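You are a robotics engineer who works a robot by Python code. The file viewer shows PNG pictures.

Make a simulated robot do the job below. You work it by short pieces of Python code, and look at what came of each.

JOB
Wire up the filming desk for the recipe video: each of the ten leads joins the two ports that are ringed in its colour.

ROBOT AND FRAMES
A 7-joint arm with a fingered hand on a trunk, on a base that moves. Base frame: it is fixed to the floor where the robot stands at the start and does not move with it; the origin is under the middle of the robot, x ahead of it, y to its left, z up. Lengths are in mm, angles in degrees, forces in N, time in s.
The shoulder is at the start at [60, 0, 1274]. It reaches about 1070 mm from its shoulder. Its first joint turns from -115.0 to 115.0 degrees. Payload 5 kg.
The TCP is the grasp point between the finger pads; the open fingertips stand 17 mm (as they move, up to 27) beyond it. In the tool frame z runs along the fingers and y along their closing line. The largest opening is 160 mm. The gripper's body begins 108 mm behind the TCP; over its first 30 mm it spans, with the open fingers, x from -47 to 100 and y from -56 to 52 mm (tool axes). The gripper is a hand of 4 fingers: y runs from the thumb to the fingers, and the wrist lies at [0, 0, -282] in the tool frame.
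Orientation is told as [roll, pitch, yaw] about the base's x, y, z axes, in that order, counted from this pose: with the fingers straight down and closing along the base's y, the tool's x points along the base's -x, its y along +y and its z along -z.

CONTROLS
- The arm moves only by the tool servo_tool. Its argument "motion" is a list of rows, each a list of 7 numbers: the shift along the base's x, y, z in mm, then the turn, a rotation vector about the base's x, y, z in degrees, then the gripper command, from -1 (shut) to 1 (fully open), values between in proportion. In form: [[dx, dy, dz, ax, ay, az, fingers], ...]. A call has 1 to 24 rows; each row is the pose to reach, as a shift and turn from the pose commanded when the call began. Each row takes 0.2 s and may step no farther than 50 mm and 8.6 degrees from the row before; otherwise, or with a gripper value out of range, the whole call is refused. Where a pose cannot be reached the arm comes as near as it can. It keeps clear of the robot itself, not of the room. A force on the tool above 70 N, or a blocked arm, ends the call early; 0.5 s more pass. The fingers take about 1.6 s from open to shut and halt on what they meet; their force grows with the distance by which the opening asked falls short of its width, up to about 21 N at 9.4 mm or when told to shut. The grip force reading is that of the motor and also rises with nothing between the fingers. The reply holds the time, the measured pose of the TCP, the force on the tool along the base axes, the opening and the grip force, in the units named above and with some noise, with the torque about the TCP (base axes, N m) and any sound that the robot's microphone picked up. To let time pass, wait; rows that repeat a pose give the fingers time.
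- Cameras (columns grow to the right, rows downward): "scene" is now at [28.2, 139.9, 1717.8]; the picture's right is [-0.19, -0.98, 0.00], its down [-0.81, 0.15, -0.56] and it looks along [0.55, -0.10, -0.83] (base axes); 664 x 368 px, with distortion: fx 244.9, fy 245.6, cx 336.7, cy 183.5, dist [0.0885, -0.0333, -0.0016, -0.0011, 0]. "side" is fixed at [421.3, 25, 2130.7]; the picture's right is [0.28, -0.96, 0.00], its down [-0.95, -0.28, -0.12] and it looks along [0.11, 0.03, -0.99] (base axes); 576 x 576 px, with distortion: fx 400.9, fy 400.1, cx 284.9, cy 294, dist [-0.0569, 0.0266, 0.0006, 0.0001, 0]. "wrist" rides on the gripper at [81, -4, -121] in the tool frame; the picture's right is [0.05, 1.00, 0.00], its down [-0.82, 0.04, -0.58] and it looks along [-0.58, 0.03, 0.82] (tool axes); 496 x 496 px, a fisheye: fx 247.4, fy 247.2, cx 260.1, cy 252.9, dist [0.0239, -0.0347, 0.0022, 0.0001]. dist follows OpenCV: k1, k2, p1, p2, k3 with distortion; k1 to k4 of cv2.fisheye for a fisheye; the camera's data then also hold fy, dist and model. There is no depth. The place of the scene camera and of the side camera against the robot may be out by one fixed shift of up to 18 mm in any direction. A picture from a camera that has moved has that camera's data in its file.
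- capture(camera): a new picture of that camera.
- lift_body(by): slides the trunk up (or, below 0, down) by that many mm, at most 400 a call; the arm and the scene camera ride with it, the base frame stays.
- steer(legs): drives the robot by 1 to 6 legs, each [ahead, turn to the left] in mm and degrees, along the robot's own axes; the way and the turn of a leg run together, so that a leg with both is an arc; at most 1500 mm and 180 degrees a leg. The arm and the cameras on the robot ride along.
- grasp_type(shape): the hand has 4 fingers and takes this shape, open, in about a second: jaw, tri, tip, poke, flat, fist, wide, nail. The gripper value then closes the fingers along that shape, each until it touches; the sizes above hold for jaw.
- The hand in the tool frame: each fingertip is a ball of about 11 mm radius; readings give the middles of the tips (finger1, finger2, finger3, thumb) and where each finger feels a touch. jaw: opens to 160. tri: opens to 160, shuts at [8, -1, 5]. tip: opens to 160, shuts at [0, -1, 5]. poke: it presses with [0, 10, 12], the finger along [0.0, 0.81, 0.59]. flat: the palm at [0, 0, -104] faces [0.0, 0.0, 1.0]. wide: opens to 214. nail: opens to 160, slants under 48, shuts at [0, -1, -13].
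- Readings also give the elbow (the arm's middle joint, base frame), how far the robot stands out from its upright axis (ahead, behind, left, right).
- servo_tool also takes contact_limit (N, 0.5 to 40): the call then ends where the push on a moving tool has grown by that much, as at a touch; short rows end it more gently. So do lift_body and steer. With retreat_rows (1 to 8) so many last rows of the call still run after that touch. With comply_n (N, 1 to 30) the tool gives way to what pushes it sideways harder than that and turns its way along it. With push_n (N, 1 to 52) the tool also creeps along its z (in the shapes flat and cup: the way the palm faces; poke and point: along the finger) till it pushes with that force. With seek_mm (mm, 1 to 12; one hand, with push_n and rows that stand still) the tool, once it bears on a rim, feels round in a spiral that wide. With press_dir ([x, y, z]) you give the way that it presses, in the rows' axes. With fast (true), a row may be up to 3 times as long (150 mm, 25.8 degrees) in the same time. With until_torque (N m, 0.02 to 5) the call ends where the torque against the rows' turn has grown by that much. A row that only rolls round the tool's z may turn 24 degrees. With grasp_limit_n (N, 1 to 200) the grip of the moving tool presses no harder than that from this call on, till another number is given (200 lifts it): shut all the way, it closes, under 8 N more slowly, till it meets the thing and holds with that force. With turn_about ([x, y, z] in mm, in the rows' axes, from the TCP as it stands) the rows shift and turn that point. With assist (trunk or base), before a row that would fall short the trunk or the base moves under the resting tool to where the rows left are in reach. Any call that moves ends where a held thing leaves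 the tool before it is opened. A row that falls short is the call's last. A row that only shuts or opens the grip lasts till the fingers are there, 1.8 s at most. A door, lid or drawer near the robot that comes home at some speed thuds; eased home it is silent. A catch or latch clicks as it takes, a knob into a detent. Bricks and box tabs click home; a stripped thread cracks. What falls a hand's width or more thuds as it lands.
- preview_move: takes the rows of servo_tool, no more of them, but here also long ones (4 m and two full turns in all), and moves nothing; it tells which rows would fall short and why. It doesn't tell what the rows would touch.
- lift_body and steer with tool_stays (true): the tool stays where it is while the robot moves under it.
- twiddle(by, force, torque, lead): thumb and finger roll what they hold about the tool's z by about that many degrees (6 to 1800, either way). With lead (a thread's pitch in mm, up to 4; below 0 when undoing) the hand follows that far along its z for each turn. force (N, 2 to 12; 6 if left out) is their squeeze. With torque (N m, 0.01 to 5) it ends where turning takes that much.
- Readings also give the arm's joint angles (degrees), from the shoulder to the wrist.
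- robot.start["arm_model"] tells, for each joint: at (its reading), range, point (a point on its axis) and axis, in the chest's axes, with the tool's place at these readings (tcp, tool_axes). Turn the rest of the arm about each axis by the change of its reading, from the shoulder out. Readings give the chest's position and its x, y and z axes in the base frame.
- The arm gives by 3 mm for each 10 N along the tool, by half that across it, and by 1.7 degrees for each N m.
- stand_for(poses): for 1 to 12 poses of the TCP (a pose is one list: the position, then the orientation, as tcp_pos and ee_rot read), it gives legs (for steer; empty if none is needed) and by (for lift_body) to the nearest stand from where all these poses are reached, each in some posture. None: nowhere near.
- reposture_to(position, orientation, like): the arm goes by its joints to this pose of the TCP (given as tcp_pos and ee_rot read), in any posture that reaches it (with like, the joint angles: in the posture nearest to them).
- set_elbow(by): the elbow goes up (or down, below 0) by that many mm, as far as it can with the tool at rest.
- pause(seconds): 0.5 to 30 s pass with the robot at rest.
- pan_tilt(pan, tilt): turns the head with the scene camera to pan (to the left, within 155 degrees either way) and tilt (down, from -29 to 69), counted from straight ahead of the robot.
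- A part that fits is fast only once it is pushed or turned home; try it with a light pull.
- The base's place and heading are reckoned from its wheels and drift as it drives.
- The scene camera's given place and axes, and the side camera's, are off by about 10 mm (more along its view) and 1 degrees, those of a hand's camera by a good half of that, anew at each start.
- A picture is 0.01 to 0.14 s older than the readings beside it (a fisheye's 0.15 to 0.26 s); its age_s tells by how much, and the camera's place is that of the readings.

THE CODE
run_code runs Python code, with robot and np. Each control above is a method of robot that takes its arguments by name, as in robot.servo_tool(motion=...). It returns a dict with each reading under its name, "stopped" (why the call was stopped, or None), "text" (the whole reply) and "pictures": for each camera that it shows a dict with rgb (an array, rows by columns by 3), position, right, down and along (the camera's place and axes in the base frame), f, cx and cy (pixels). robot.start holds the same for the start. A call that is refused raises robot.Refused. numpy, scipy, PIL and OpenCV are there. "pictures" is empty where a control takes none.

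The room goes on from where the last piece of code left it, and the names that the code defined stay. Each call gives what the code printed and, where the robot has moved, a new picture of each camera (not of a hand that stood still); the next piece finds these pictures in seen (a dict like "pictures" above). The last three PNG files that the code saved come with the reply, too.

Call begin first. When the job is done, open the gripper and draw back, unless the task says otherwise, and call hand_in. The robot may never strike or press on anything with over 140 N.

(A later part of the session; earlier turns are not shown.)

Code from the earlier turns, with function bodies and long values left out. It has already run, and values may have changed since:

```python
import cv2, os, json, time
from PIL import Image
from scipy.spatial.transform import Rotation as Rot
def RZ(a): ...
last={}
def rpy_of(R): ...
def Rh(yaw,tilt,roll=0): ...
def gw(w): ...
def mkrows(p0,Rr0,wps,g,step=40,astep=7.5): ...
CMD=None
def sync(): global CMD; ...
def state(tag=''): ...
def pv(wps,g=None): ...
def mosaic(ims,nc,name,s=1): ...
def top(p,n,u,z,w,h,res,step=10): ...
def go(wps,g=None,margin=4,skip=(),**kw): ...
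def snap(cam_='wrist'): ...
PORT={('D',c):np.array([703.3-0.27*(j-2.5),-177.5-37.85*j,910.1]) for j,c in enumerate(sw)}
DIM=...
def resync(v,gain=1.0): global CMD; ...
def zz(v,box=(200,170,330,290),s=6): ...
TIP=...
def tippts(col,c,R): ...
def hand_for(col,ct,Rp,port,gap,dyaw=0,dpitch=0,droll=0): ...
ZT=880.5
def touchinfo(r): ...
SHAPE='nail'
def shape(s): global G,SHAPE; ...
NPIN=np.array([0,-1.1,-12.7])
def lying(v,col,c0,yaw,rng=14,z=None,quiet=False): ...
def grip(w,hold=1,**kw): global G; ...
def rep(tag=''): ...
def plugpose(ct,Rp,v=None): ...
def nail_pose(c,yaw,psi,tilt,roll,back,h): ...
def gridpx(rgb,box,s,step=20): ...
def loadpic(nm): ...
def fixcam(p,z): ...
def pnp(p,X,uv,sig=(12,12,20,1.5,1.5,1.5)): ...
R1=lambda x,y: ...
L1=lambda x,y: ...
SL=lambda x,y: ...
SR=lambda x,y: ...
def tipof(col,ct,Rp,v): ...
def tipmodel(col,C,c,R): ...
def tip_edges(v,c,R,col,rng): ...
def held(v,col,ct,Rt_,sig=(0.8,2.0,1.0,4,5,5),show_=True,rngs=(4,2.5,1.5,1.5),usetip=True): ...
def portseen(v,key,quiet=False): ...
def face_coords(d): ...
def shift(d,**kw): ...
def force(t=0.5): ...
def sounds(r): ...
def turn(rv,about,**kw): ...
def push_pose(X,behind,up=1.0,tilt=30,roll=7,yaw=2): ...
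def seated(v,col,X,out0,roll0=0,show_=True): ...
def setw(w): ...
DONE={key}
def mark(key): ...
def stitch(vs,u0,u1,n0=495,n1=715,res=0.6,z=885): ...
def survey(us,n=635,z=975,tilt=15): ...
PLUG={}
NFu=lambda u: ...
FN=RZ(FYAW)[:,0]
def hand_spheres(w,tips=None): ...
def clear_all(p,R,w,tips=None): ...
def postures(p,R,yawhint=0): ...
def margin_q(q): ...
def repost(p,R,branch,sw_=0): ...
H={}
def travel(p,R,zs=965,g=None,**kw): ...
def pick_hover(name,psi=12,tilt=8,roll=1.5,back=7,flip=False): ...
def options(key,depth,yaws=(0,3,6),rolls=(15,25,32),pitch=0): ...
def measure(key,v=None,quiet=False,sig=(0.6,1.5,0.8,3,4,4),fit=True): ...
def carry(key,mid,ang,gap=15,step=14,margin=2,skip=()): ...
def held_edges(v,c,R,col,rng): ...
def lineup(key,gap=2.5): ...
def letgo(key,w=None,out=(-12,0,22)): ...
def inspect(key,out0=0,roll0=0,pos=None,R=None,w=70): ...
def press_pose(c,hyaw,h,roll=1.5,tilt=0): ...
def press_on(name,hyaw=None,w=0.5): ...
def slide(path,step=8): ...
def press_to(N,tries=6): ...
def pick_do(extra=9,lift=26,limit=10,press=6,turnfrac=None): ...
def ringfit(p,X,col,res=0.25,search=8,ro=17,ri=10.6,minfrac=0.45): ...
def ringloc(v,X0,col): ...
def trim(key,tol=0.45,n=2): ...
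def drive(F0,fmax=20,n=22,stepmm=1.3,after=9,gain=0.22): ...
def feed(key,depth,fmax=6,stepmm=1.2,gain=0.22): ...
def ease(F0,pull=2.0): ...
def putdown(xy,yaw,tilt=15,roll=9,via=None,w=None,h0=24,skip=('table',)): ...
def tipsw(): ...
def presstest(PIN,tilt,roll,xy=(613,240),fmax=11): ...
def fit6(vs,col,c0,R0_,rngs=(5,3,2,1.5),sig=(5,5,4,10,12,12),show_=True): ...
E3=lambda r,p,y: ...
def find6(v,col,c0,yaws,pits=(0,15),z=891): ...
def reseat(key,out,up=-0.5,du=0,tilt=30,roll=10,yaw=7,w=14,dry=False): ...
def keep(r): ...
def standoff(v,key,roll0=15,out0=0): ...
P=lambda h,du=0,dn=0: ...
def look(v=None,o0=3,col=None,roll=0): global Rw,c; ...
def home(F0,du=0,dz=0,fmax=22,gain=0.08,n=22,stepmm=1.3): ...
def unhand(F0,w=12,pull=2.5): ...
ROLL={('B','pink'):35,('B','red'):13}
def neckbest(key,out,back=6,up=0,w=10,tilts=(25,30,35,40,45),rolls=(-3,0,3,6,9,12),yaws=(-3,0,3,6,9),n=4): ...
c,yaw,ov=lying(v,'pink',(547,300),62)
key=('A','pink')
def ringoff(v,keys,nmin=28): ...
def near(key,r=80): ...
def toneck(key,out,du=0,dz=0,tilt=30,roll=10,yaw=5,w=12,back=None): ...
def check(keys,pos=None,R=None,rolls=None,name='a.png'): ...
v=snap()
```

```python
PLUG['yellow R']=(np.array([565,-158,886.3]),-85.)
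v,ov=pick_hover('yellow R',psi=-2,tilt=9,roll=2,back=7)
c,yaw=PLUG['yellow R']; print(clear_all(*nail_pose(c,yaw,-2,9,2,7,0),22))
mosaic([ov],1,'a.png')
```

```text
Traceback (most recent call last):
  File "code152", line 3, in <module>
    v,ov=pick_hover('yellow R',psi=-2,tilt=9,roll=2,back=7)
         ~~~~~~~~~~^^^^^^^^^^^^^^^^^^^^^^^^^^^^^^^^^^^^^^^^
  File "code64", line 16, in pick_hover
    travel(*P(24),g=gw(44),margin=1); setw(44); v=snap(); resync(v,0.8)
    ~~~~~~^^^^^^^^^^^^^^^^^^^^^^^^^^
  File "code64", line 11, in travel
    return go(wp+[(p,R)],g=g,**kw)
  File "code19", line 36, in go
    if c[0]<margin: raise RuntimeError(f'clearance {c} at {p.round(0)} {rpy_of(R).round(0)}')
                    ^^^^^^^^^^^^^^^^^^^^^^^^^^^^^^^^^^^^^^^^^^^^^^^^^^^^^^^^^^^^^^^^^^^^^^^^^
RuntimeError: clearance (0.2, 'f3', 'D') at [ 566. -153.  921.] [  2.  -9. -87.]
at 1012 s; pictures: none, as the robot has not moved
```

```python
def pickP(h):
    c,yaw=PLUG[H['name']]; p,R=nail_pose(c,yaw,H['psi']+(180 if H['flip'] else 0),H['tilt'],H['roll'],H['back'],h)
    return p+RZ(yaw)[:,1]*H.get('off',0),R
def pick_hover(name,psi=8,tilt=8,roll=1.5,back=7,flip=False,off=0,w=40,h=24,margin=1,fit=True):
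    col=name.split()[0]; c,yaw=PLUG[name]; H.update(name=name,col=col,psi=psi,tilt=tilt,roll=roll,back=back,flip=flip,off=off)
    if SHAPE!='nail': shape('nail')
    if abs(last['grip_width']-w)>25: setw(w)
    travel(*pickP(h),g=gw(w),margin=margin); setw(w); v=snap(); resync(v,0.8); ov=None
    if fit: c,yaw,ov=lying(v,col,c,yaw); PLUG[name]=(c,yaw)
    state('hover'); print({k:x for k,x in clear_all(*pickP(0),DIM[col][1]+10).items() if k[1]!='table'})
    return v,ov
def pick_do(extra=9,lift=26,limit=9,press=5,fit=True,back_=0):
    name,col=H['name'],H['col']; c,yaw=PLUG[name]; P=pickP
    w=DIM[col][1]+extra+abs(H['psi'])*0.2
    setw(w); go([P(12)],margin=None); v=snap(); resync(v,0.6)
    r=go([P(5),P(-5)],step=1.5,margin=None,contact_limit=3,quiet=True); touchinfo(r); v0=snap(); m=v0['tcp']+v0['R']@NPIN; print('down: pinch height',round(m[2]-ZT,1),'off',(RZ(yaw).T@(m-c)).round(1))
    if m[2]-ZT>15: print('TOO HIGH'); return [cv2.resize(zz(v0,(190,175,330,315),4),(648,648))]
    grip(0,grasp_limit_n=5,push_n=press); sync(); v1=snap()
    r=go([(CMD[0]+[-back_,0,lift],CMD[1])],step=6,margin=None,check=False); grip(0,hold=2,grasp_limit_n=limit); v2=snap(); resync(v2,0.7); state('lifted')
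    ims=[cv2.resize(zz(x,(210,195,310,295),4),(648,648)) for x in (v0,v2)]
    if last['grip_width']<3: print('EMPTY'); return ims
    if not fit: return ims
    y2=yaw+H['psi']-np.clip(H['psi']*0.5,-5,5); Rp=v1['R'].T@RZ(y2); mid=(v2['tips'][1]+v2['tips'][3])/2+[0,1,0]
    ct=mid+Rp@[H['back'],0,-5.6]
    ct,Rp,im=held(v2,col,ct,Rp,sig=(2,2,0.8,4,2,6),rngs=(5,3,2,1.5,1.5)); H.update(ct=ct,Rp=Rp,v=v2)
    print('skew',round(-np.degrees(np.arcsin(Rp[1,0])),1))
    return [ims[0],im]
v,ov=pick_hover('yellow R',psi=-4,tilt=9,roll=2,back=7,off=-3.5)
mosaic([ov],1,'a.png')
```

```text
yellow lying at [ 563.8 -156.7  886.4] yaw -85.2 cover 0.83 n 47 med 0.49
hover p [ 562.6 -154.6  902.2] rpy [  2.1  -9.1 -89.2] F [ 0.2 -0.1 -0.2] w 39.5 f 0.0 q [-21   5   1 137 -27  47  20]
{('f3', 'D'): 6.0, ('f1', 'C'): 8.8}
at 1019 s; pictures: scene, wrist, side, a.png
```

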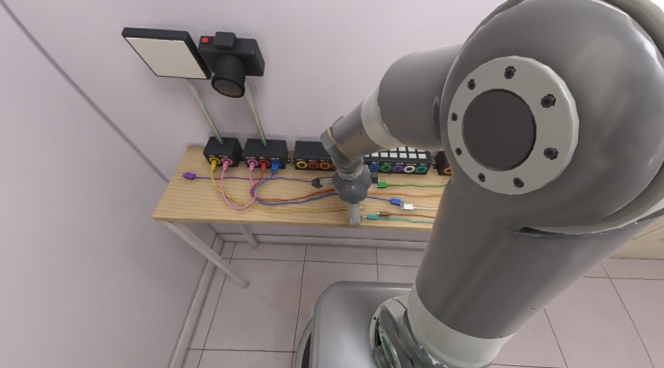

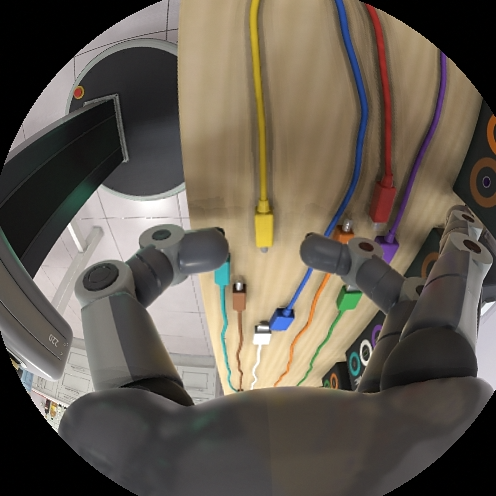

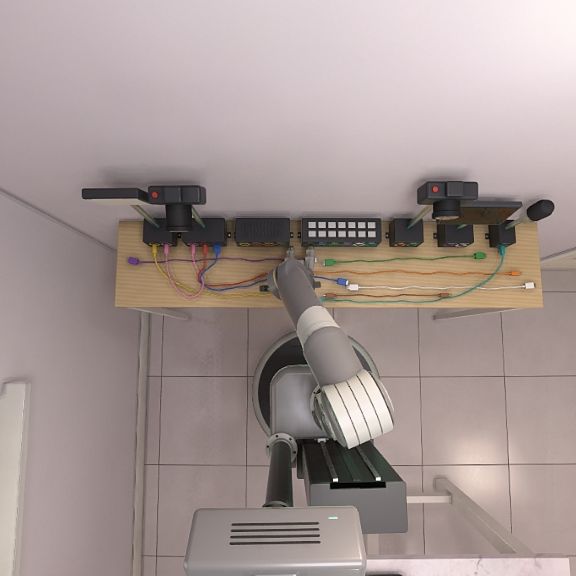

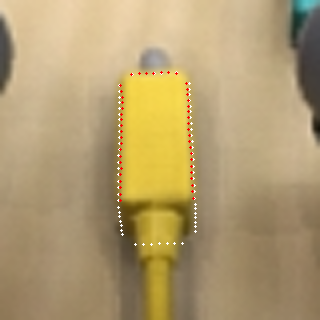

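```python
H['off']=-2; ims=pick_do(extra=10,lift=30,back_=4); mosaic(ims,2,'a.png',0.8)
key=('C','yellow'); options(key,9,yaws=(0,4),rolls=(30,34,38),pitch=-3)
```

```text
th at [8.1, -16.8, -2.4] rel [ 8.1  7.8 11.1] world [ 545.1 -143.4  879.1]
down: pinch height 12.5 off [-7.8 -2.2  6.7]
lifted p [ 558.1 -151.5  906.1] rpy [  2.1  -9.1 -89.2] F [ 0.3 -0.2 -0.1] w 8.1 f 8.6 q [-21   4   1 137 -27  48  21]
yellow held: d [ 1.7  0.9  0.1 -1.3  1.   0.5] n 50 3 med 0.14 rpy [ -2.5   0.8 -86.8] pinch [-8.7 -0.9  5.4]
skew -2.0
roll 30 yaw 0 [ 35. -10.  -8.] {('f3', 'B'): 2.1, ('th', 'table'): 3.2, ('th', 'C'): 11.0, ('f2', 'C'): 11.8}
roll 30 yaw 4 [ 35. -10.  -4.] {('f3', 'B'): 2.1, ('th', 'table'): 3.2, ('th', 'C'): 9.1}
roll 34 yaw 0 [ 39. -10.  -8.] {('th', 'table'): 0.5, ('f3', 'B'): 7.7, ('th', 'C'): 11.0, ('f2', 'C'): 11.9}
roll 34 yaw 4 [ 39. -10.  -4.] {('th', 'table'): 0.5, ('f3', 'B'): 7.7, ('th', 'C'): 9.0}
roll 38 yaw 0 [43. -9. -9.] {('th', 'table'): -2.2, ('th', 'C'): 10.9, ('f2', 'C'): 11.9}
roll 38 yaw 4 [43. -9. -5.] {('th', 'table'): -2.2, ('th', 'C'): 8.9, ('palm', 'C'): 10.0}
at 1031 s; pictures: scene, wrist, side, a.png
```

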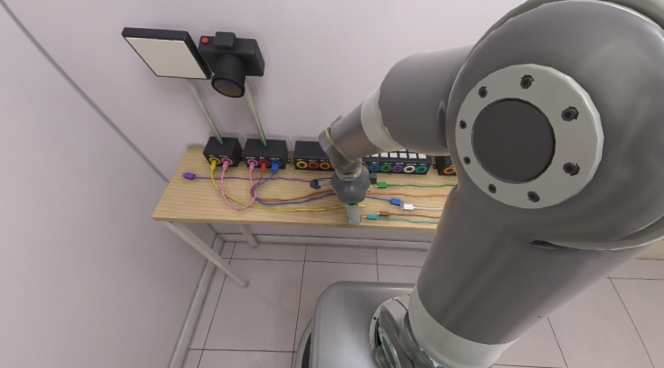

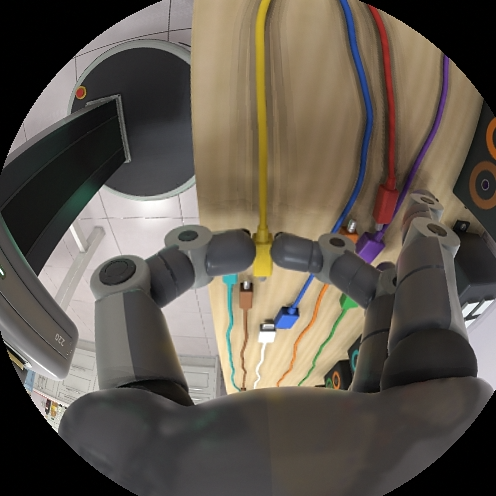

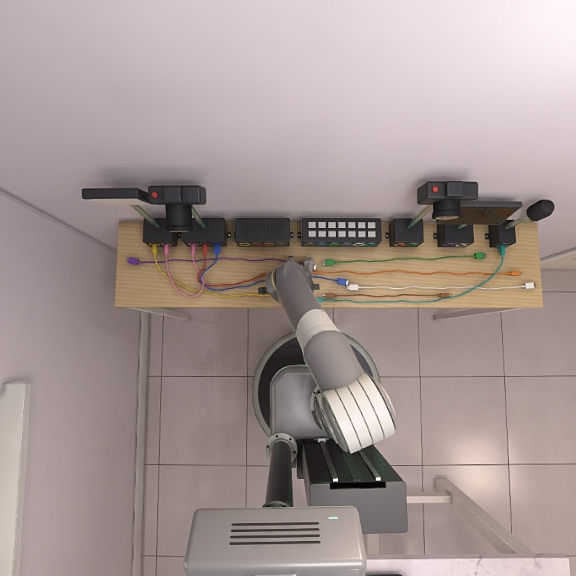

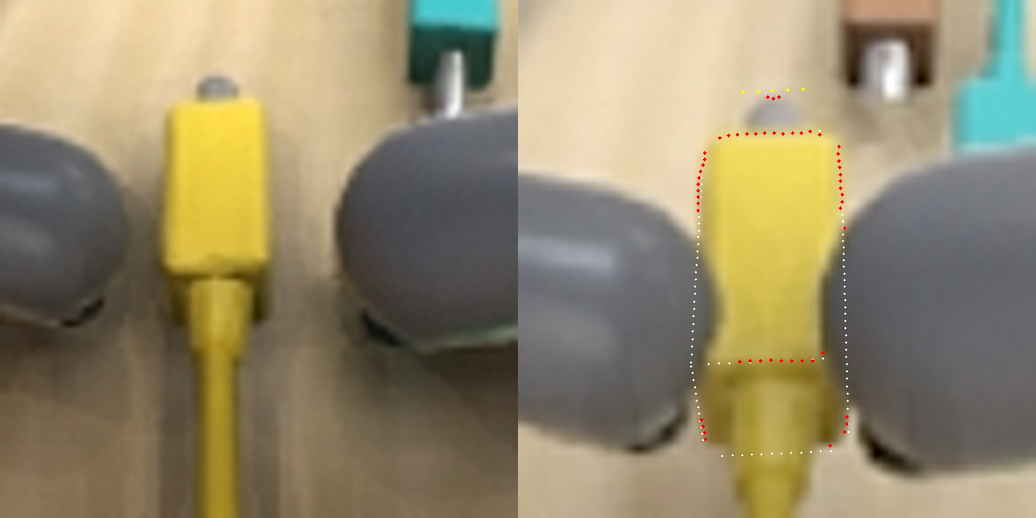

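```python
def lineup(key,gap=2.5,depth=None,margin=-2,sig=(0.6,1.5,0.5,2,1.2,3)):
    v,X,e,im0=measure(key,sig=sig); resync(v,0.5)
    p,R=hand_for(H['col'],H['ct'],H['Rp'],X,gap,**H['ang'])
    d=TIP[H['col']][0] if depth is None else depth; cl=clear_all(p+FN*(gap+d),R,last['grip_width']); print('at depth',d,rpy_of(R).round(0),cl)
    if cl and min(cl.values())<margin: raise RuntimeError('too tight')
    go([(p,R)],step=5,astep=2,margin=None,check=False)
    v,X,e,im=measure(key,sig=sig)
    if np.hypot(e[1],e[2])>0.5:
        shift([0,-e[1]*.9,-e[2]*.9]); v,X,e,im=measure(key,sig=sig)
    H['e']=e; return [im0,im]
def feed(key,depth,fmax=7,stepmm=1.2,gain=0.2):
    e=H['e']; F0=force(1.0); log=[]; adv=0; F=np.zeros(3)
    for k in range(22):
        lat=np.clip(gain*F[1:],-0.6,0.6)*(np.abs(F[1:])>1.3)
        r=shift([stepmm,*lat]); adv+=stepmm; F=force()-F0; d=e[0]+adv+0.45*F[0]
        t=''.join(n for n,x in zip('123T',last.get('touch') or [None]*4) if x is not None)
        log.append(f'{d:.1f}:({F[0]:.1f},{F[1]:.1f},{F[2]:.1f}){"" if t=="2T" else t}')
        if F[0]<-fmax or (F[0]<-4.5 and d<0.8) or d>=depth or r['stopped'] or np.hypot(F[1],F[2])>5: break
    print(' '.join(log)); H['F0']=F0; H['d']=d
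    v,X,e,im=measure(key,sig=(1.5,1.5,1,3,3,4)); H['e']=e; return im
ang=dict(droll=31,dyaw=2,dpitch=-3)
mid=[(np.array([565,-140,945.]),Rh(-75,9,15)),(np.array([600,-70,950.]),Rh(-40,10,32)),(np.array([635,15,940.]),Rh(-8,10,36))]
im=carry(key,mid,ang,gap=14,margin=1)
ims=lineup(key); state()
mosaic([im,ims[1]],2,'a.png')
```

```text
Traceback (most recent call last):
  File "code155", line 24, in <module>
    im=carry(key,mid,ang,gap=14,margin=1)
  File "code66", line 17, in carry
    r=go(mid+[(p+[-10,0,8],R),(p,R)],step=step,astep=4.5,margin=margin,skip=skip); state('pre')
  File "code19", line 37, in go
    return _go(wps,g=g,**kw)
  File "code9", line 25, in go
    if not t.startswith('every row'): raise RuntimeError(t.split('\n')[0])
                                      ^^^^^^^^^^^^^^^^^^^^^^^^^^^^^^^^^^^^
RuntimeError: would fall short: row 8, 9, 10, 11, 12, 13, 14, 15 (row 8: joint 4 at its end (1 is at the shoulder); short by 7.0 mm and 4.0 degrees; another posture of the arm reaches the last pose; with assist the robot looks for a place from which the rows are in reach)
at 1031 s; pictures: scene, wrist, side
```

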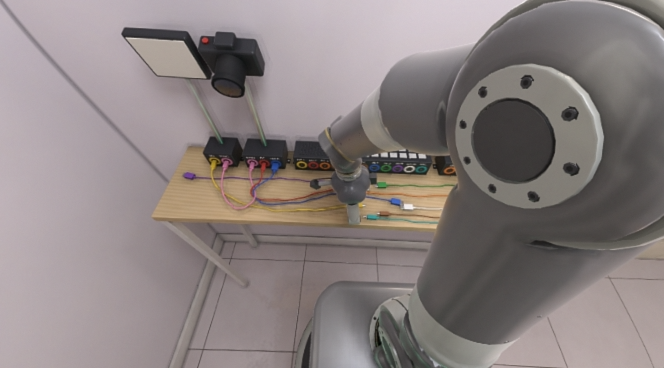

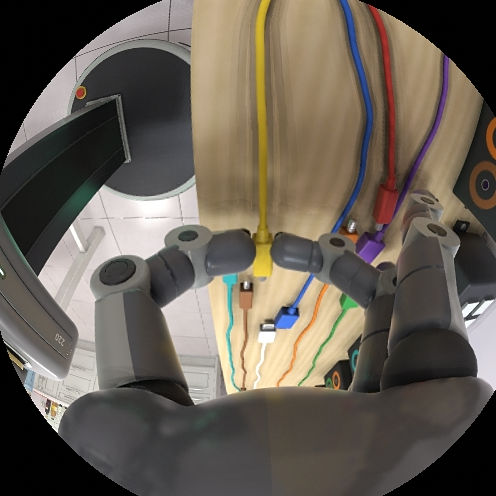

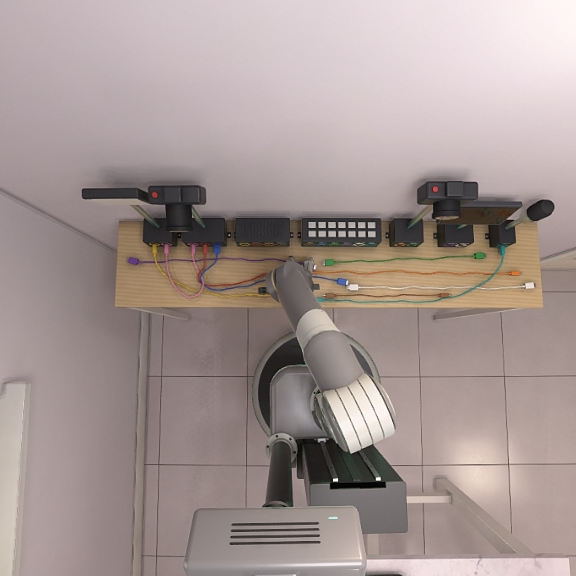

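```python
mid=[(np.array([562,-135,930.]),Rh(-80,8,2)),(np.array([580,-60,935.]),Rh(-45,8,6)),(np.array([615,0,940.]),Rh(-15,10,24)),(np.array([640,22,930.]),Rh(-7,10,36))]
im=carry(key,mid,ang,gap=14,margin=1)
ims=lineup(key); state()
mosaic([im,ims[1]],2,'a.png')
```

```text
pre p [662.3  30.4 903.8] rpy [ 35.5 -10.   -5.7] F [-0.6  0.9  0.6] w 7.9 f 9.1 q [  -5   18   12  131   64   31 -144]
yellow held: d [-0.1 -0.  -0.  -1.3 -0.5 -0.1] n 39 3 med 0.34 rpy [29.1 -3.2  1.2] pinch [-8.8 -0.2  5.7]
ring [705.8  24.9 910.4] Xr [705.5  24.8 910.5] n 66
tip-port [-13.7   0.7   0.2]
yellow held: d [ 0.   0.1  0.1 -0.6  0.1 -0. ] n 39 3 med 0.38 rpy [28.5 -3.1  1.3] pinch [-8.8 -0.2  5.7]
ring [705.8  25.  910.5] Xr [705.7  25.  910.5] n 66
tip-port [-13.8   0.5   0.2]
at depth 9 [38. -9. -6.] {('th', 'table'): 3.2, ('f3', 'B'): 6.9, ('th', 'C'): 10.7}
yellow held: d [-0.  -0.   0.  -0.2 -0.1  0. ] n 39 0 med 0.29 rpy [30.5 -3.3  1.3] pinch [-8.8 -0.2  5.6]
ring [705.8  25.1 910.2] Xr [705.8  25.1 910.2] n 48
tip-port [-2.  -1.   0.6]
yellow held: d [ 0.1  0.   0.1 -0.1 -0.  -0. ] n 39 0 med 0.28 rpy [30.3 -3.3  1.3] pinch [-8.9 -0.2  5.6]
ring [705.8  25.1 910.2] Xr [705.8  25.2 910.2] n 48
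tip-port [-1.7 -0.8  0.4]
 p [674.3  29.1 903.9] rpy [37.8 -9.6 -5.9] F [-1.6 -1.2  4.3] w 7.8 f 9.0 q [  -3   19   12  129   66   34 -148]
at 1041 s; pictures: scene, wrist, side, a.png
```

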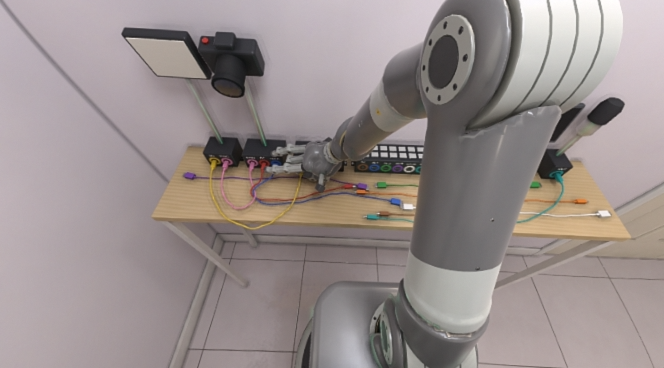

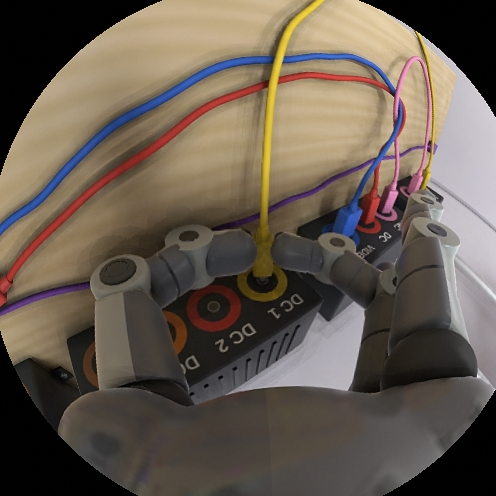

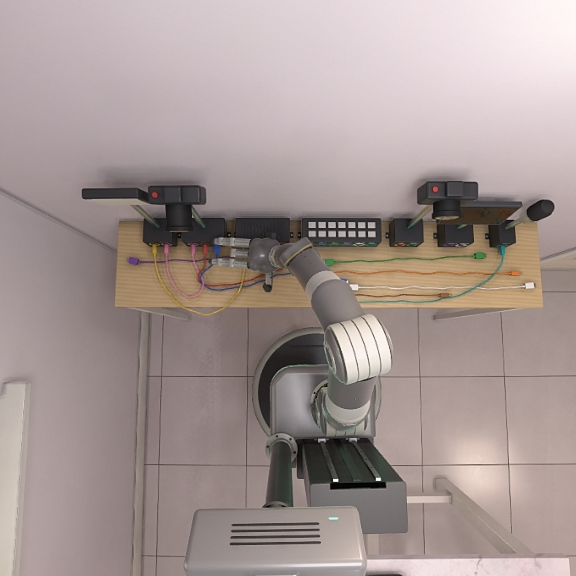

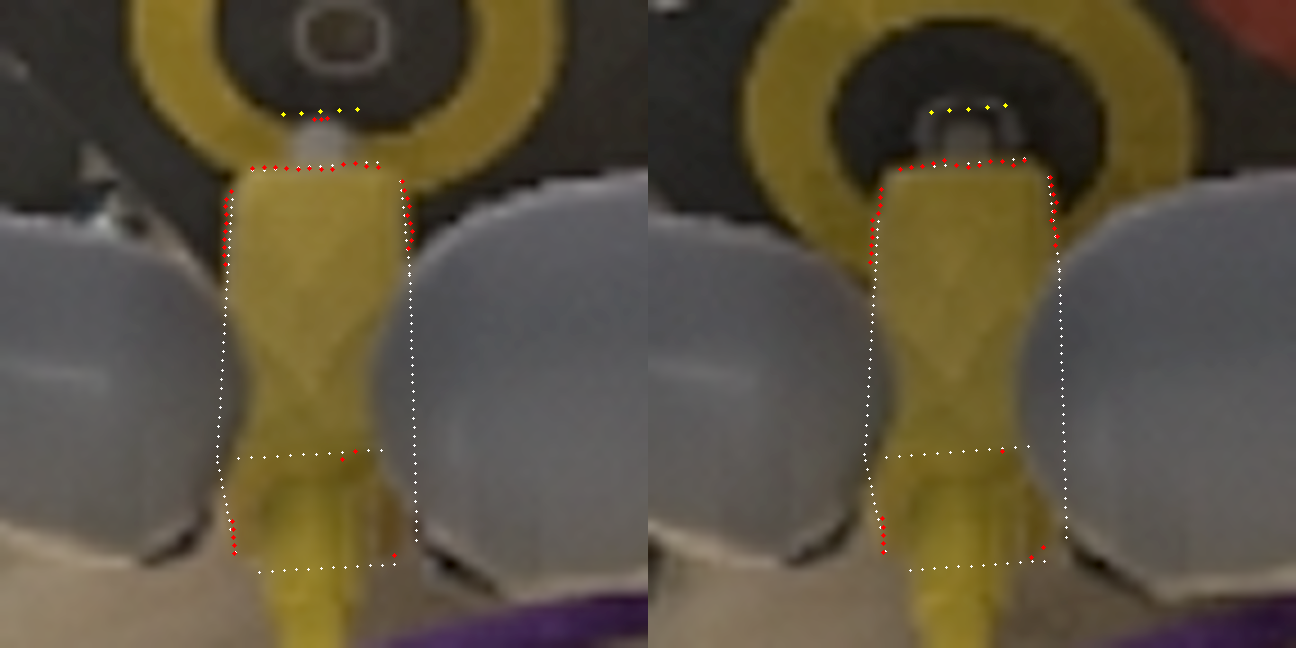

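```python
H['ang']['droll']=28; tipT=H['ct']+H['Rp']@[23,0,0]
shift([-1,0,0]); turn([-3,0,0],tipT); print(force().round(1), clear_all(CMD[0]+FN*12,CMD[1],8))
sg=(0.6,1.5,0.5,2,1.2,3)
v,X,e,im=measure(key,sig=sg)
if np.hypot(e[1],e[2])>0.5: shift([0,-e[1]*.9,-e[2]*.9]); v,X,e,im=measure(key,sig=sg)
H['e']=e; state(); mosaic([im],1,'a.png')
```

```text
[0.1 0.8 1.5] {('f3', 'B'): 2.2, ('th', 'table'): 4.7, ('th', 'C'): 11.2}
yellow held: d [-0.1 -0.  -0.  -0.3 -0.  -0. ] n 37 0 med 0.25 rpy [27.5 -3.1  1.5] pinch [-8.8 -0.2  5.6]
ring [705.8  24.4 910.7] Xr [706.   24.5 910.5] n 52
tip-port [-2.9 -0.6 -0.6]
yellow held: d [-0.   0.1 -0.  -0.3  0.2 -0.3] n 36 0 med 0.32 rpy [27.3 -2.7  1.2] pinch [-8.8 -0.3  5.6]
ring [705.8  25.5 909.5] Xr [706.2  25.7 909.3] n 51
tip-port [-3.1  0.2  0.3]
 p [674.   30.7 902.7] rpy [35.2 -9.7 -5.5] F [ 0.2 -0.4  0.7] w 7.8 f 8.6 q [  -5   18   11  129   61   32 -142]
at 1044 s; pictures: scene, wrist, side, a.png
```

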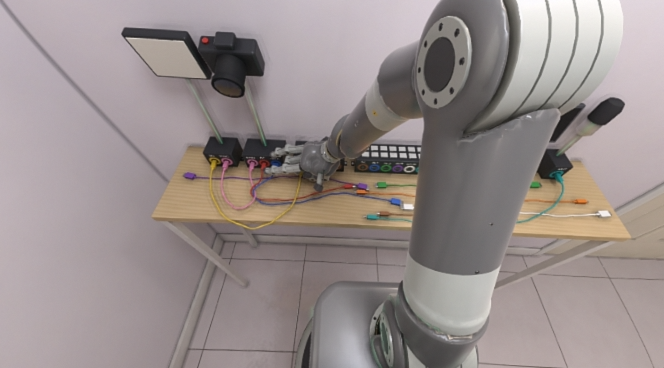

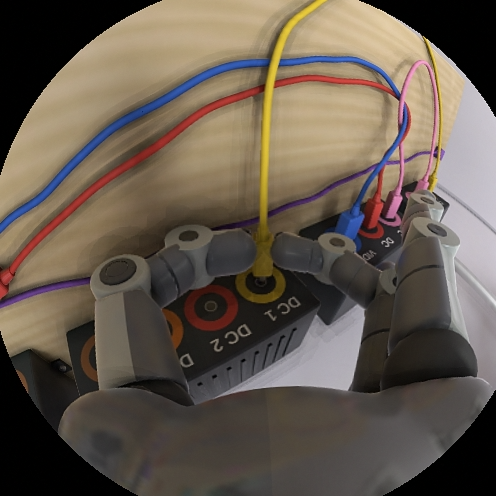

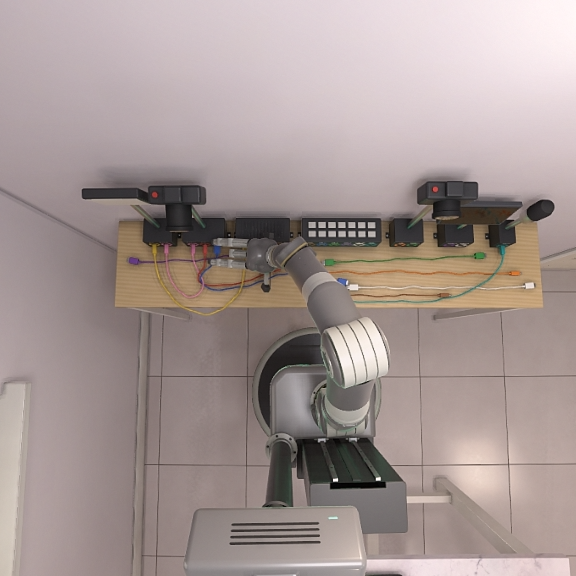

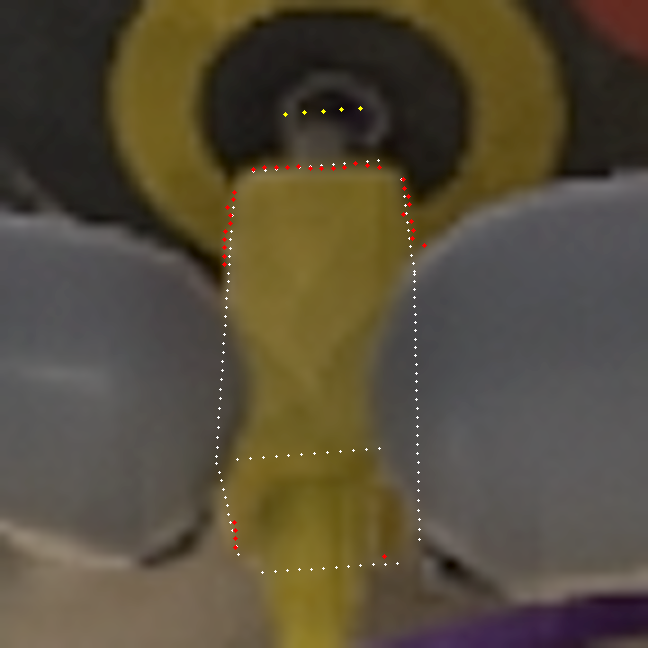

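```python
shift([0,-0.4,-0.3]); im=feed(key,4.5); mosaic([im],1,'b.png')
if H['d']>2.2:
    grip(0,hold=1,grasp_limit_n=200); ok=home(H['F0'],gain=0.15,fmax=20); print(ok); rep()
```

```text
-2.0:(-0.1,-0.5,-0.2) -0.5:(0.5,0.1,0.1) -0.4:(-1.9,-0.4,0.2) 0.4:(-2.8,-0.6,-0.3) 1.5:(-3.1,-0.6,-0.3) 2.0:(-4.6,-1.0,-0.4) 2.4:(-6.3,-0.7,1.3) 3.5:(-6.5,-1.0,0.1) 4.2:(-7.8,-1.1,0.7)
yellow held: d [-0.4 -0.1  0.1  0.3 -0.  -0.9] n 38 0 med 0.21 rpy [27.6 -2.4  0.4] pinch [-8.2 -0.2  6. ]
ring [705.8  24.8 910.3] Xr [705.1  24.4 910.7] n 41
tip-port [ 3.6 -0.6  0.2]
   >> heard: snap
heard: snap
0.4:(-8.7,-0.7,0.6) 1.9:(-10.5,-0.9,0.9) 4.0:(-8.1,0.5,1.1)* 6.1:(-7.8,-1.0,0.6) 6.4:(-11.0,-0.0,2.4) 6.2:(-13.8,-2.1,1.1)
True
 p [687.1  30.4 903.2] rpy [35.3 -9.6 -5.6] F [-14.1  -2.    1.6] w 7.4 f 21.6 q [  -5   20   11  127   59   32 -140]
   tips [[29.6, 103.2, 2.1], [-0.8, 13.0, -13.2], [-29.8, 94.8, 3.9], [-0.2, -16.5, -14.8]]
   f2 at [0.2, 5.0, -12.8] rel [ 1.  -8.   0.4] world [684.4  27.3 916.3]
   th at [0.1, -7.8, -13.8] rel [0.3 8.7 1. ] world [684.5  16.2 909.8]
at 1061 s; pictures: scene, wrist, side, b.png
```

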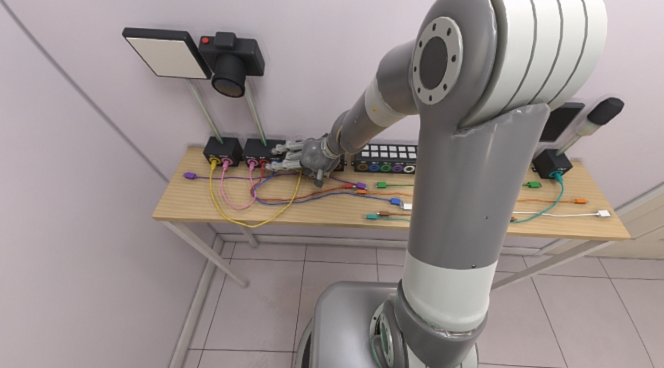

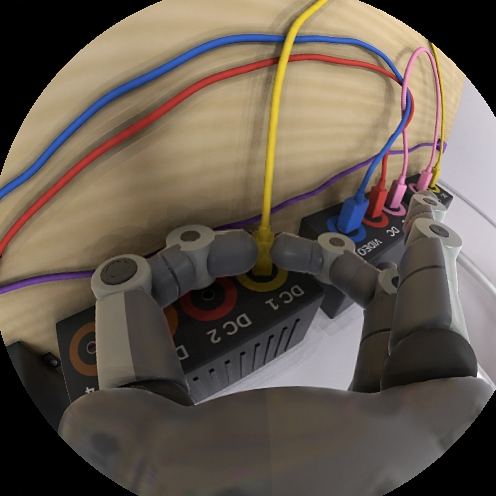

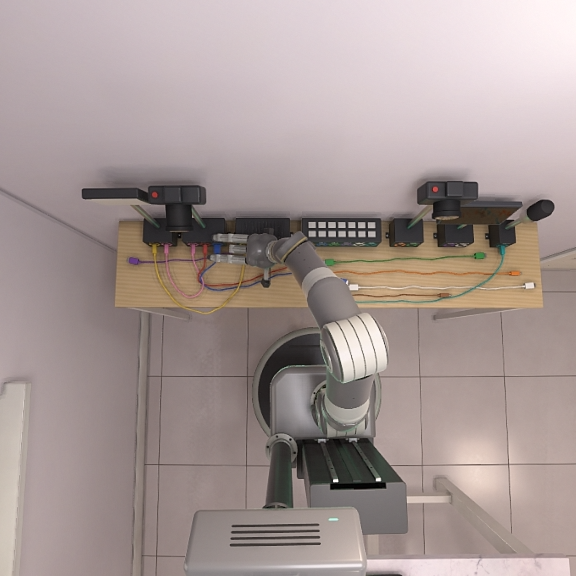

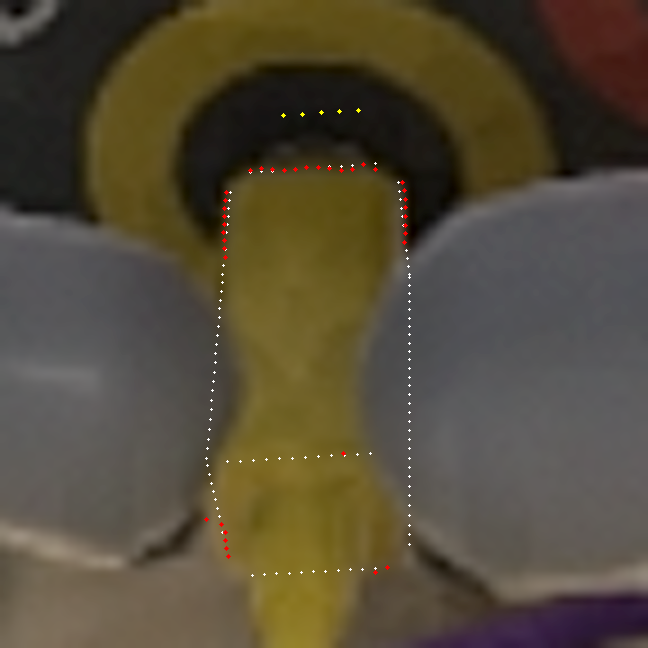

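```python
def letgo(key,w=None):
    w=w or DIM[key[1]][1]+6; grip(w,hold=1); zt=-CMD[1][:,2]
    go([(CMD[0]+zt*7+[-2,0,2],CMD[1]),(CMD[0]+zt*12+[-14,0,24],CMD[1])],step=5,margin=None,check=False); v=snap(); resync(v,0.8); state('off')
ease(H['F0']); letgo(key); mark(key); ROLL[key]=27; v=check([key])
go([((610,-130,975),Rh(0,8,0))]); force(); v=snap()
Image.fromarray(top(v,605,-130,886,330,200,0.3,20)).save('b.png')
```

```text
pull 0.0:-1.1 -0.2:0.2 -0.5:2.8
off p [670.5  23.2 937.6] rpy [35.3 -9.7 -5.4] F [ 0.   0.1 -0.2] w 18.6 f 0.1 q [  -6   14   10  129   54   36 -135]
('C', 'yellow') ring [705.8  25.1 909.5] [704.1  25.  910.8] 55  yellow stands off 0.3 roll,pitch,yaw [32.7 -2.1 -1.1] dy,dz [0.1 0. ] n 111
at 1074 s; pictures: scene, wrist, side, a.png, b.png
```

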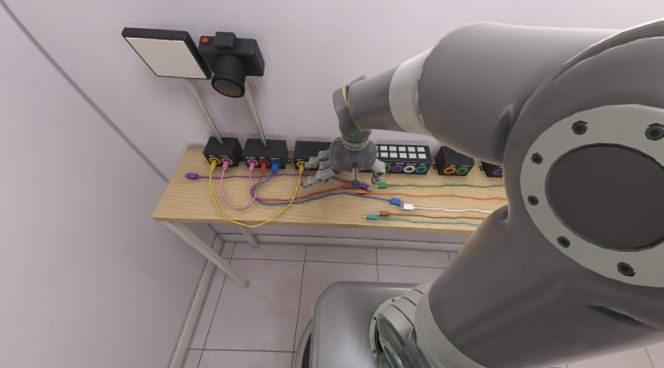

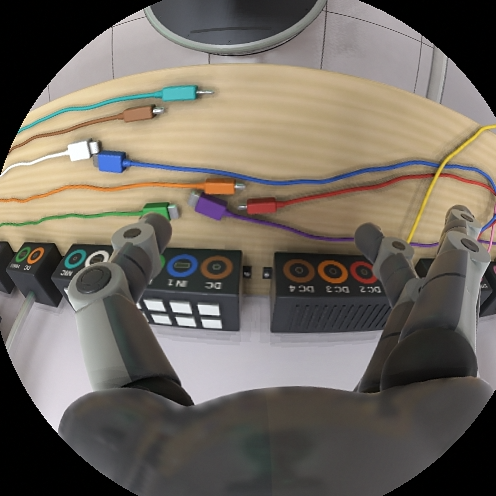

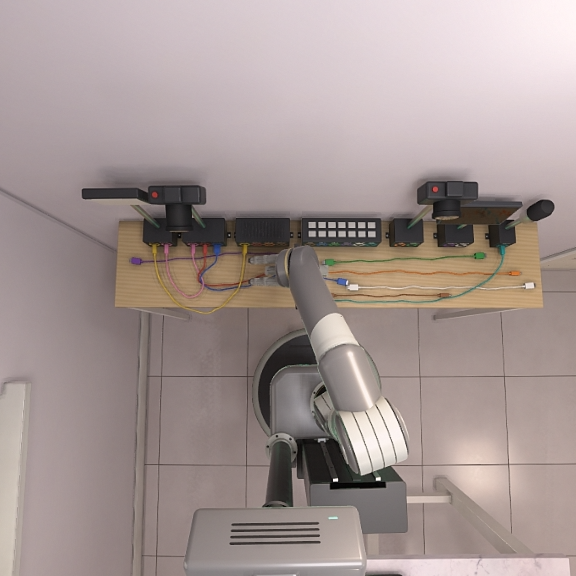

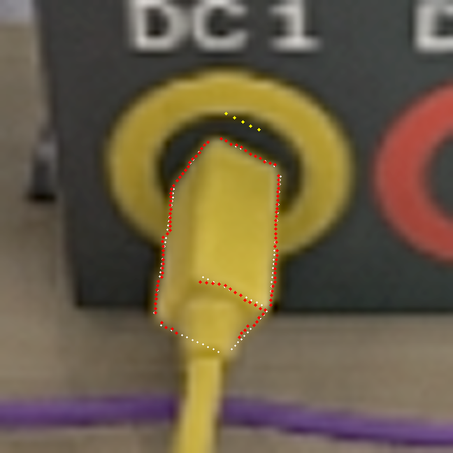

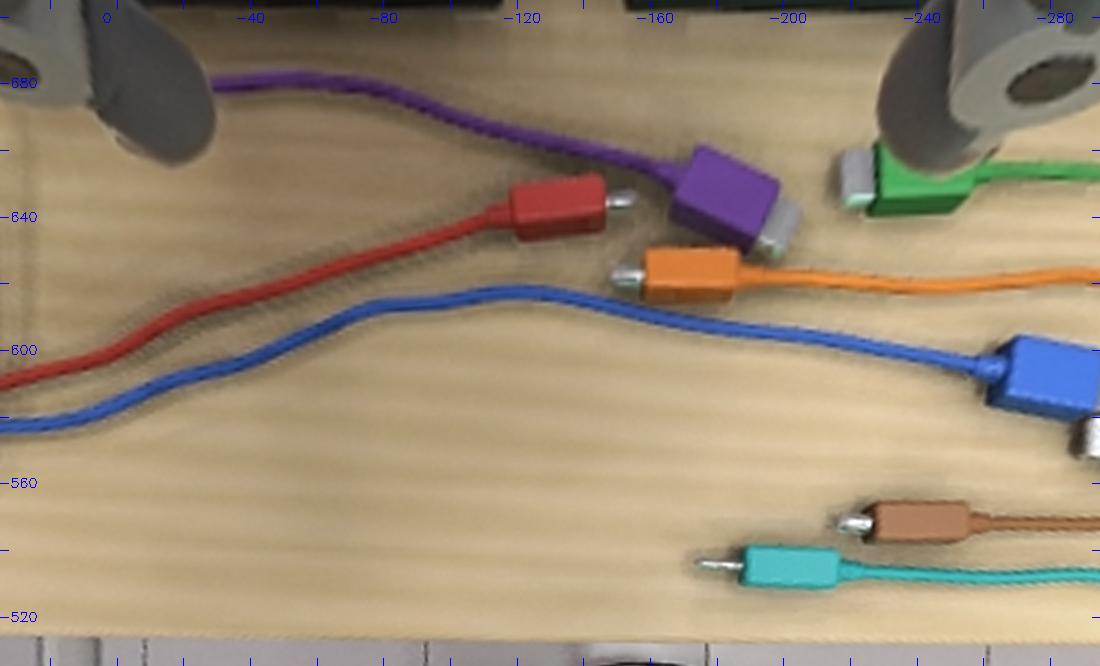

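```python
THN=np.array([0,-17.2,-13.7])   # thumb tip, nail shape, 10 mm open
def sweep(pts,yaw=20,roll=8,tilt=0,w=10,fl=6,look=True):
    "push things along the desk with the thumb's tip"
    if SHAPE!='nail': shape('nail')
    R=Rh(yaw,tilt,roll); P=lambda xy,h:(np.array([xy[0],xy[1],ZT+11.5+h])-R@THN,R)
    setw(w); travel(*P(pts[0],30),margin=1); v=snap(); resync(v,0.8)
    r=go([P(pts[0],6),P(pts[0],-4)],step=2,margin=None,contact_limit=2,quiet=True); v0=snap(); h=(v0['tcp']+v0['R']@THN)[2]-ZT-11.5; print('thumb down at',round(h,1)); touchinfo(r)
    F=force(); z=CMD[0][2]+0.3+max(0,F[2])*0.3
    wp=[(np.r_[P(xy,0)[0][:2],z],R) for xy in pts]
    for p_,R_ in mkrows(*wp[0],wp,0,8,3):
        cl={k:x for k,x in clear_all(p_,R_,w).items() if k[1]!='table'}
        if cl and min(cl.values())<1: raise RuntimeError(f'{cl} at {p_}')
    r=go(wp,step=5,margin=None,contact_limit=fl); v1=snap(); state('swept')
    go([(CMD[0]+[0,0,35],R)],step=8,margin=None,check=False); return v0,v1
def view(n,u,z=965,w=330,h=200,yaw=0,tilt=8,name='a.png',res=0.3):
    go([((n,u,z),Rh(yaw,tilt,0))],margin=2); setw(130); force(); v=snap(); resync(v,.7); Image.fromarray(top(v,min(n+5,615),u,886,w,h,res,20)).save(name); return v
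vs=sweep([(655,-88),(572,-84)],yaw=20,roll=9)
mosaic([zz(x,(130,130,390,330),3) for x in vs],2,'b.png')
v=view(600,-130)
```

```text
thumb down at 1.0
swept p [566.1 -65.3 883.5] rpy [ 9.1  0.3 19.7] F [-0.4  0.   0.2] w 9.5 f 0.1 q [ -31   11  -11  133    7   44 -115]
at 1096 s; pictures: scene, wrist, side, b.png, a.png
```

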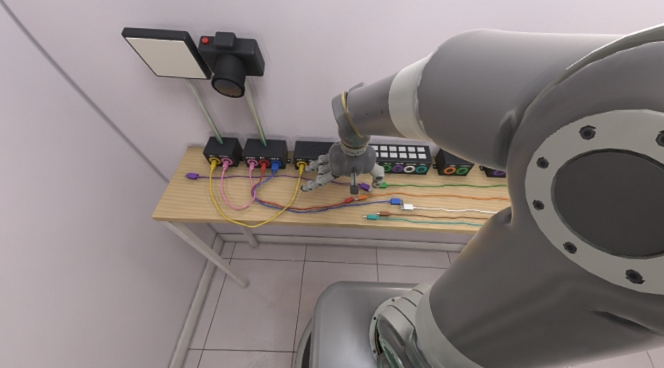

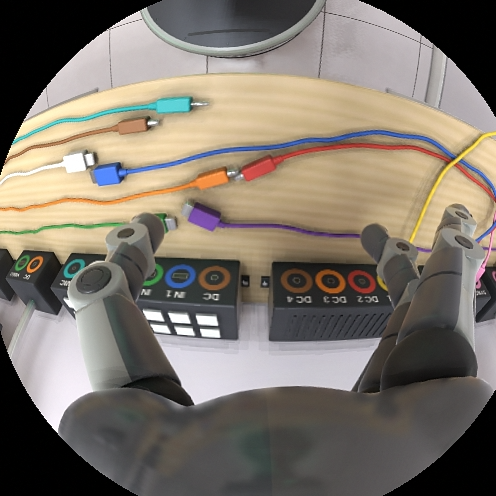

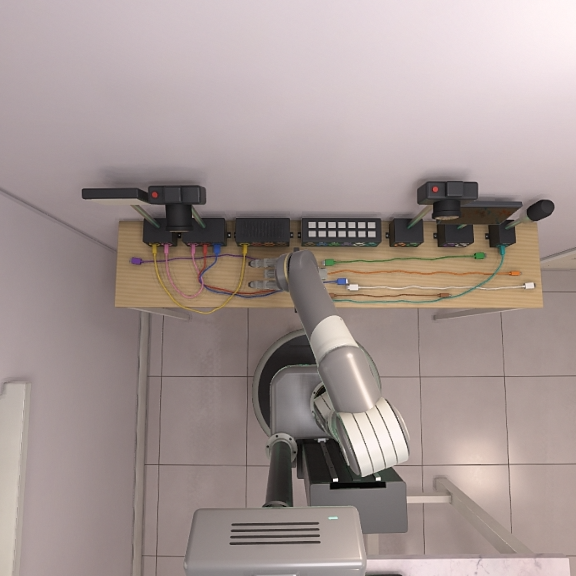

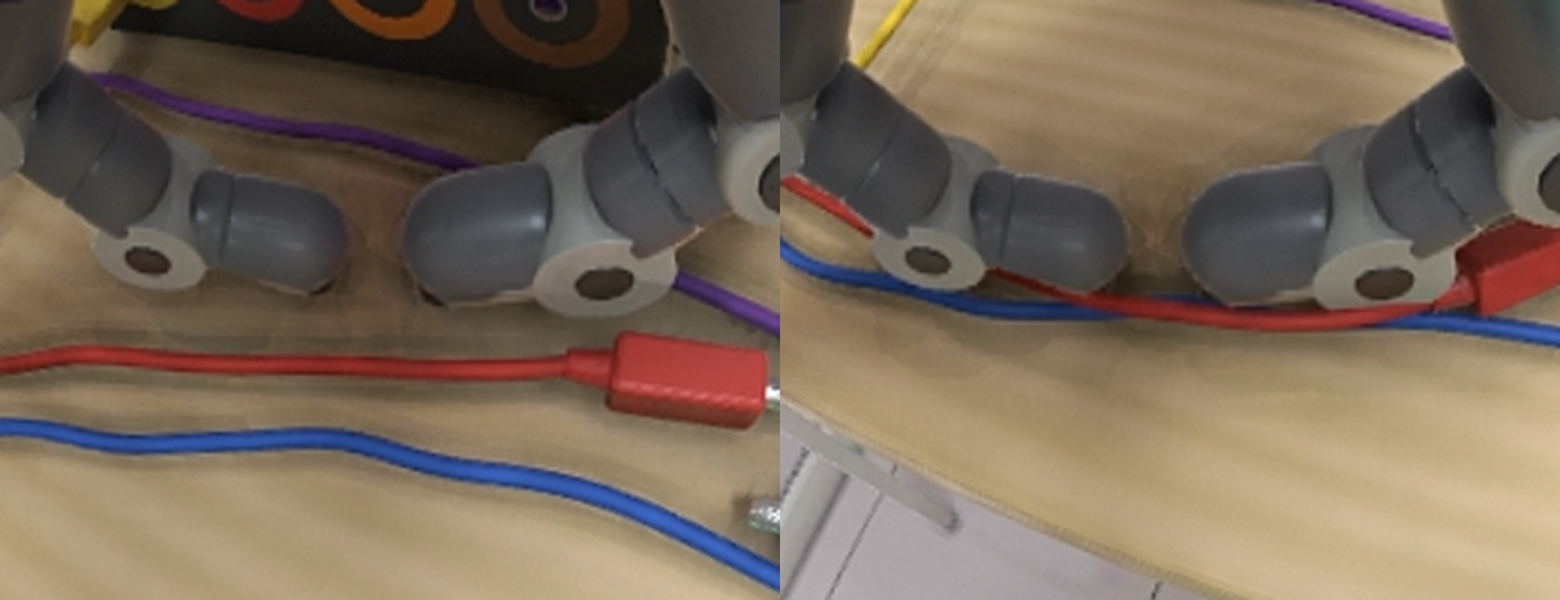

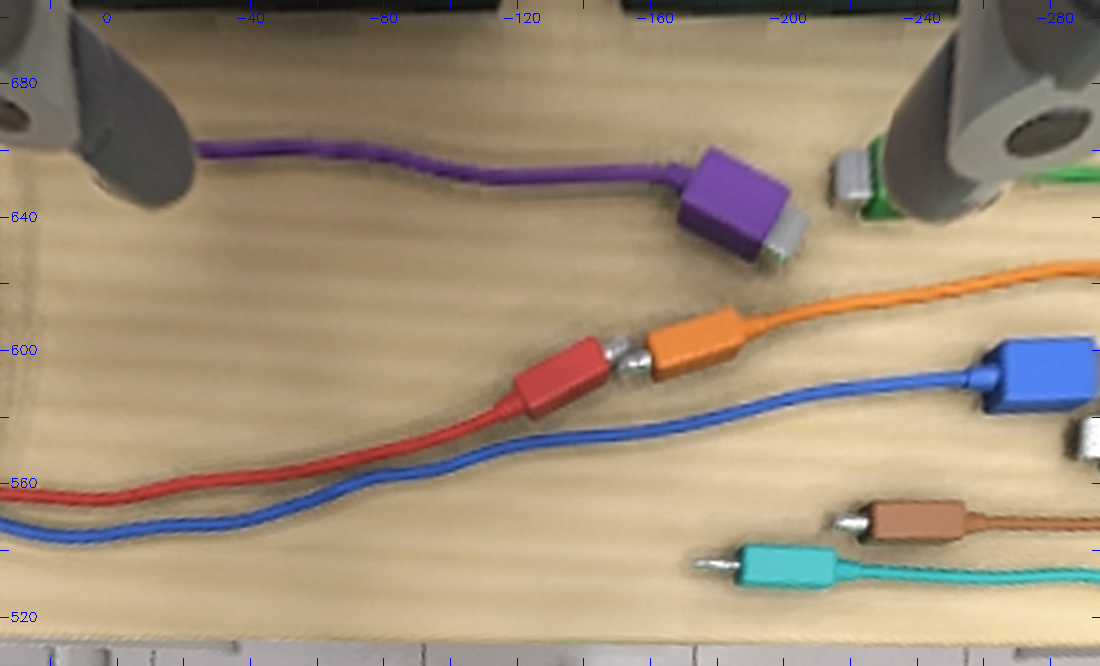

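```python
vs=sweep([(602,-216),(584,-200),(565,-165),(555,-135)],yaw=12,roll=7)
mosaic([zz(x,(130,130,390,330),3) for x in vs],2,'b.png')
v=view(600,-170)
```

```text
thumb down at 7.7
   f2 at [-3.4, 7.6, -1.7] rel [-3.3 -7.6 10.5] world [ 599.9 -188.7  891. ]
swept p [ 550.8 -118.5  889.9] rpy [ 6.8  0.3 11.9] F [ 0.3  0.2 -0.2] w 9.8 f 0.0 q [ -30    6  -16  138    3   42 -109]
at 1115 s; pictures: scene, wrist, side, b.png, a.png
```

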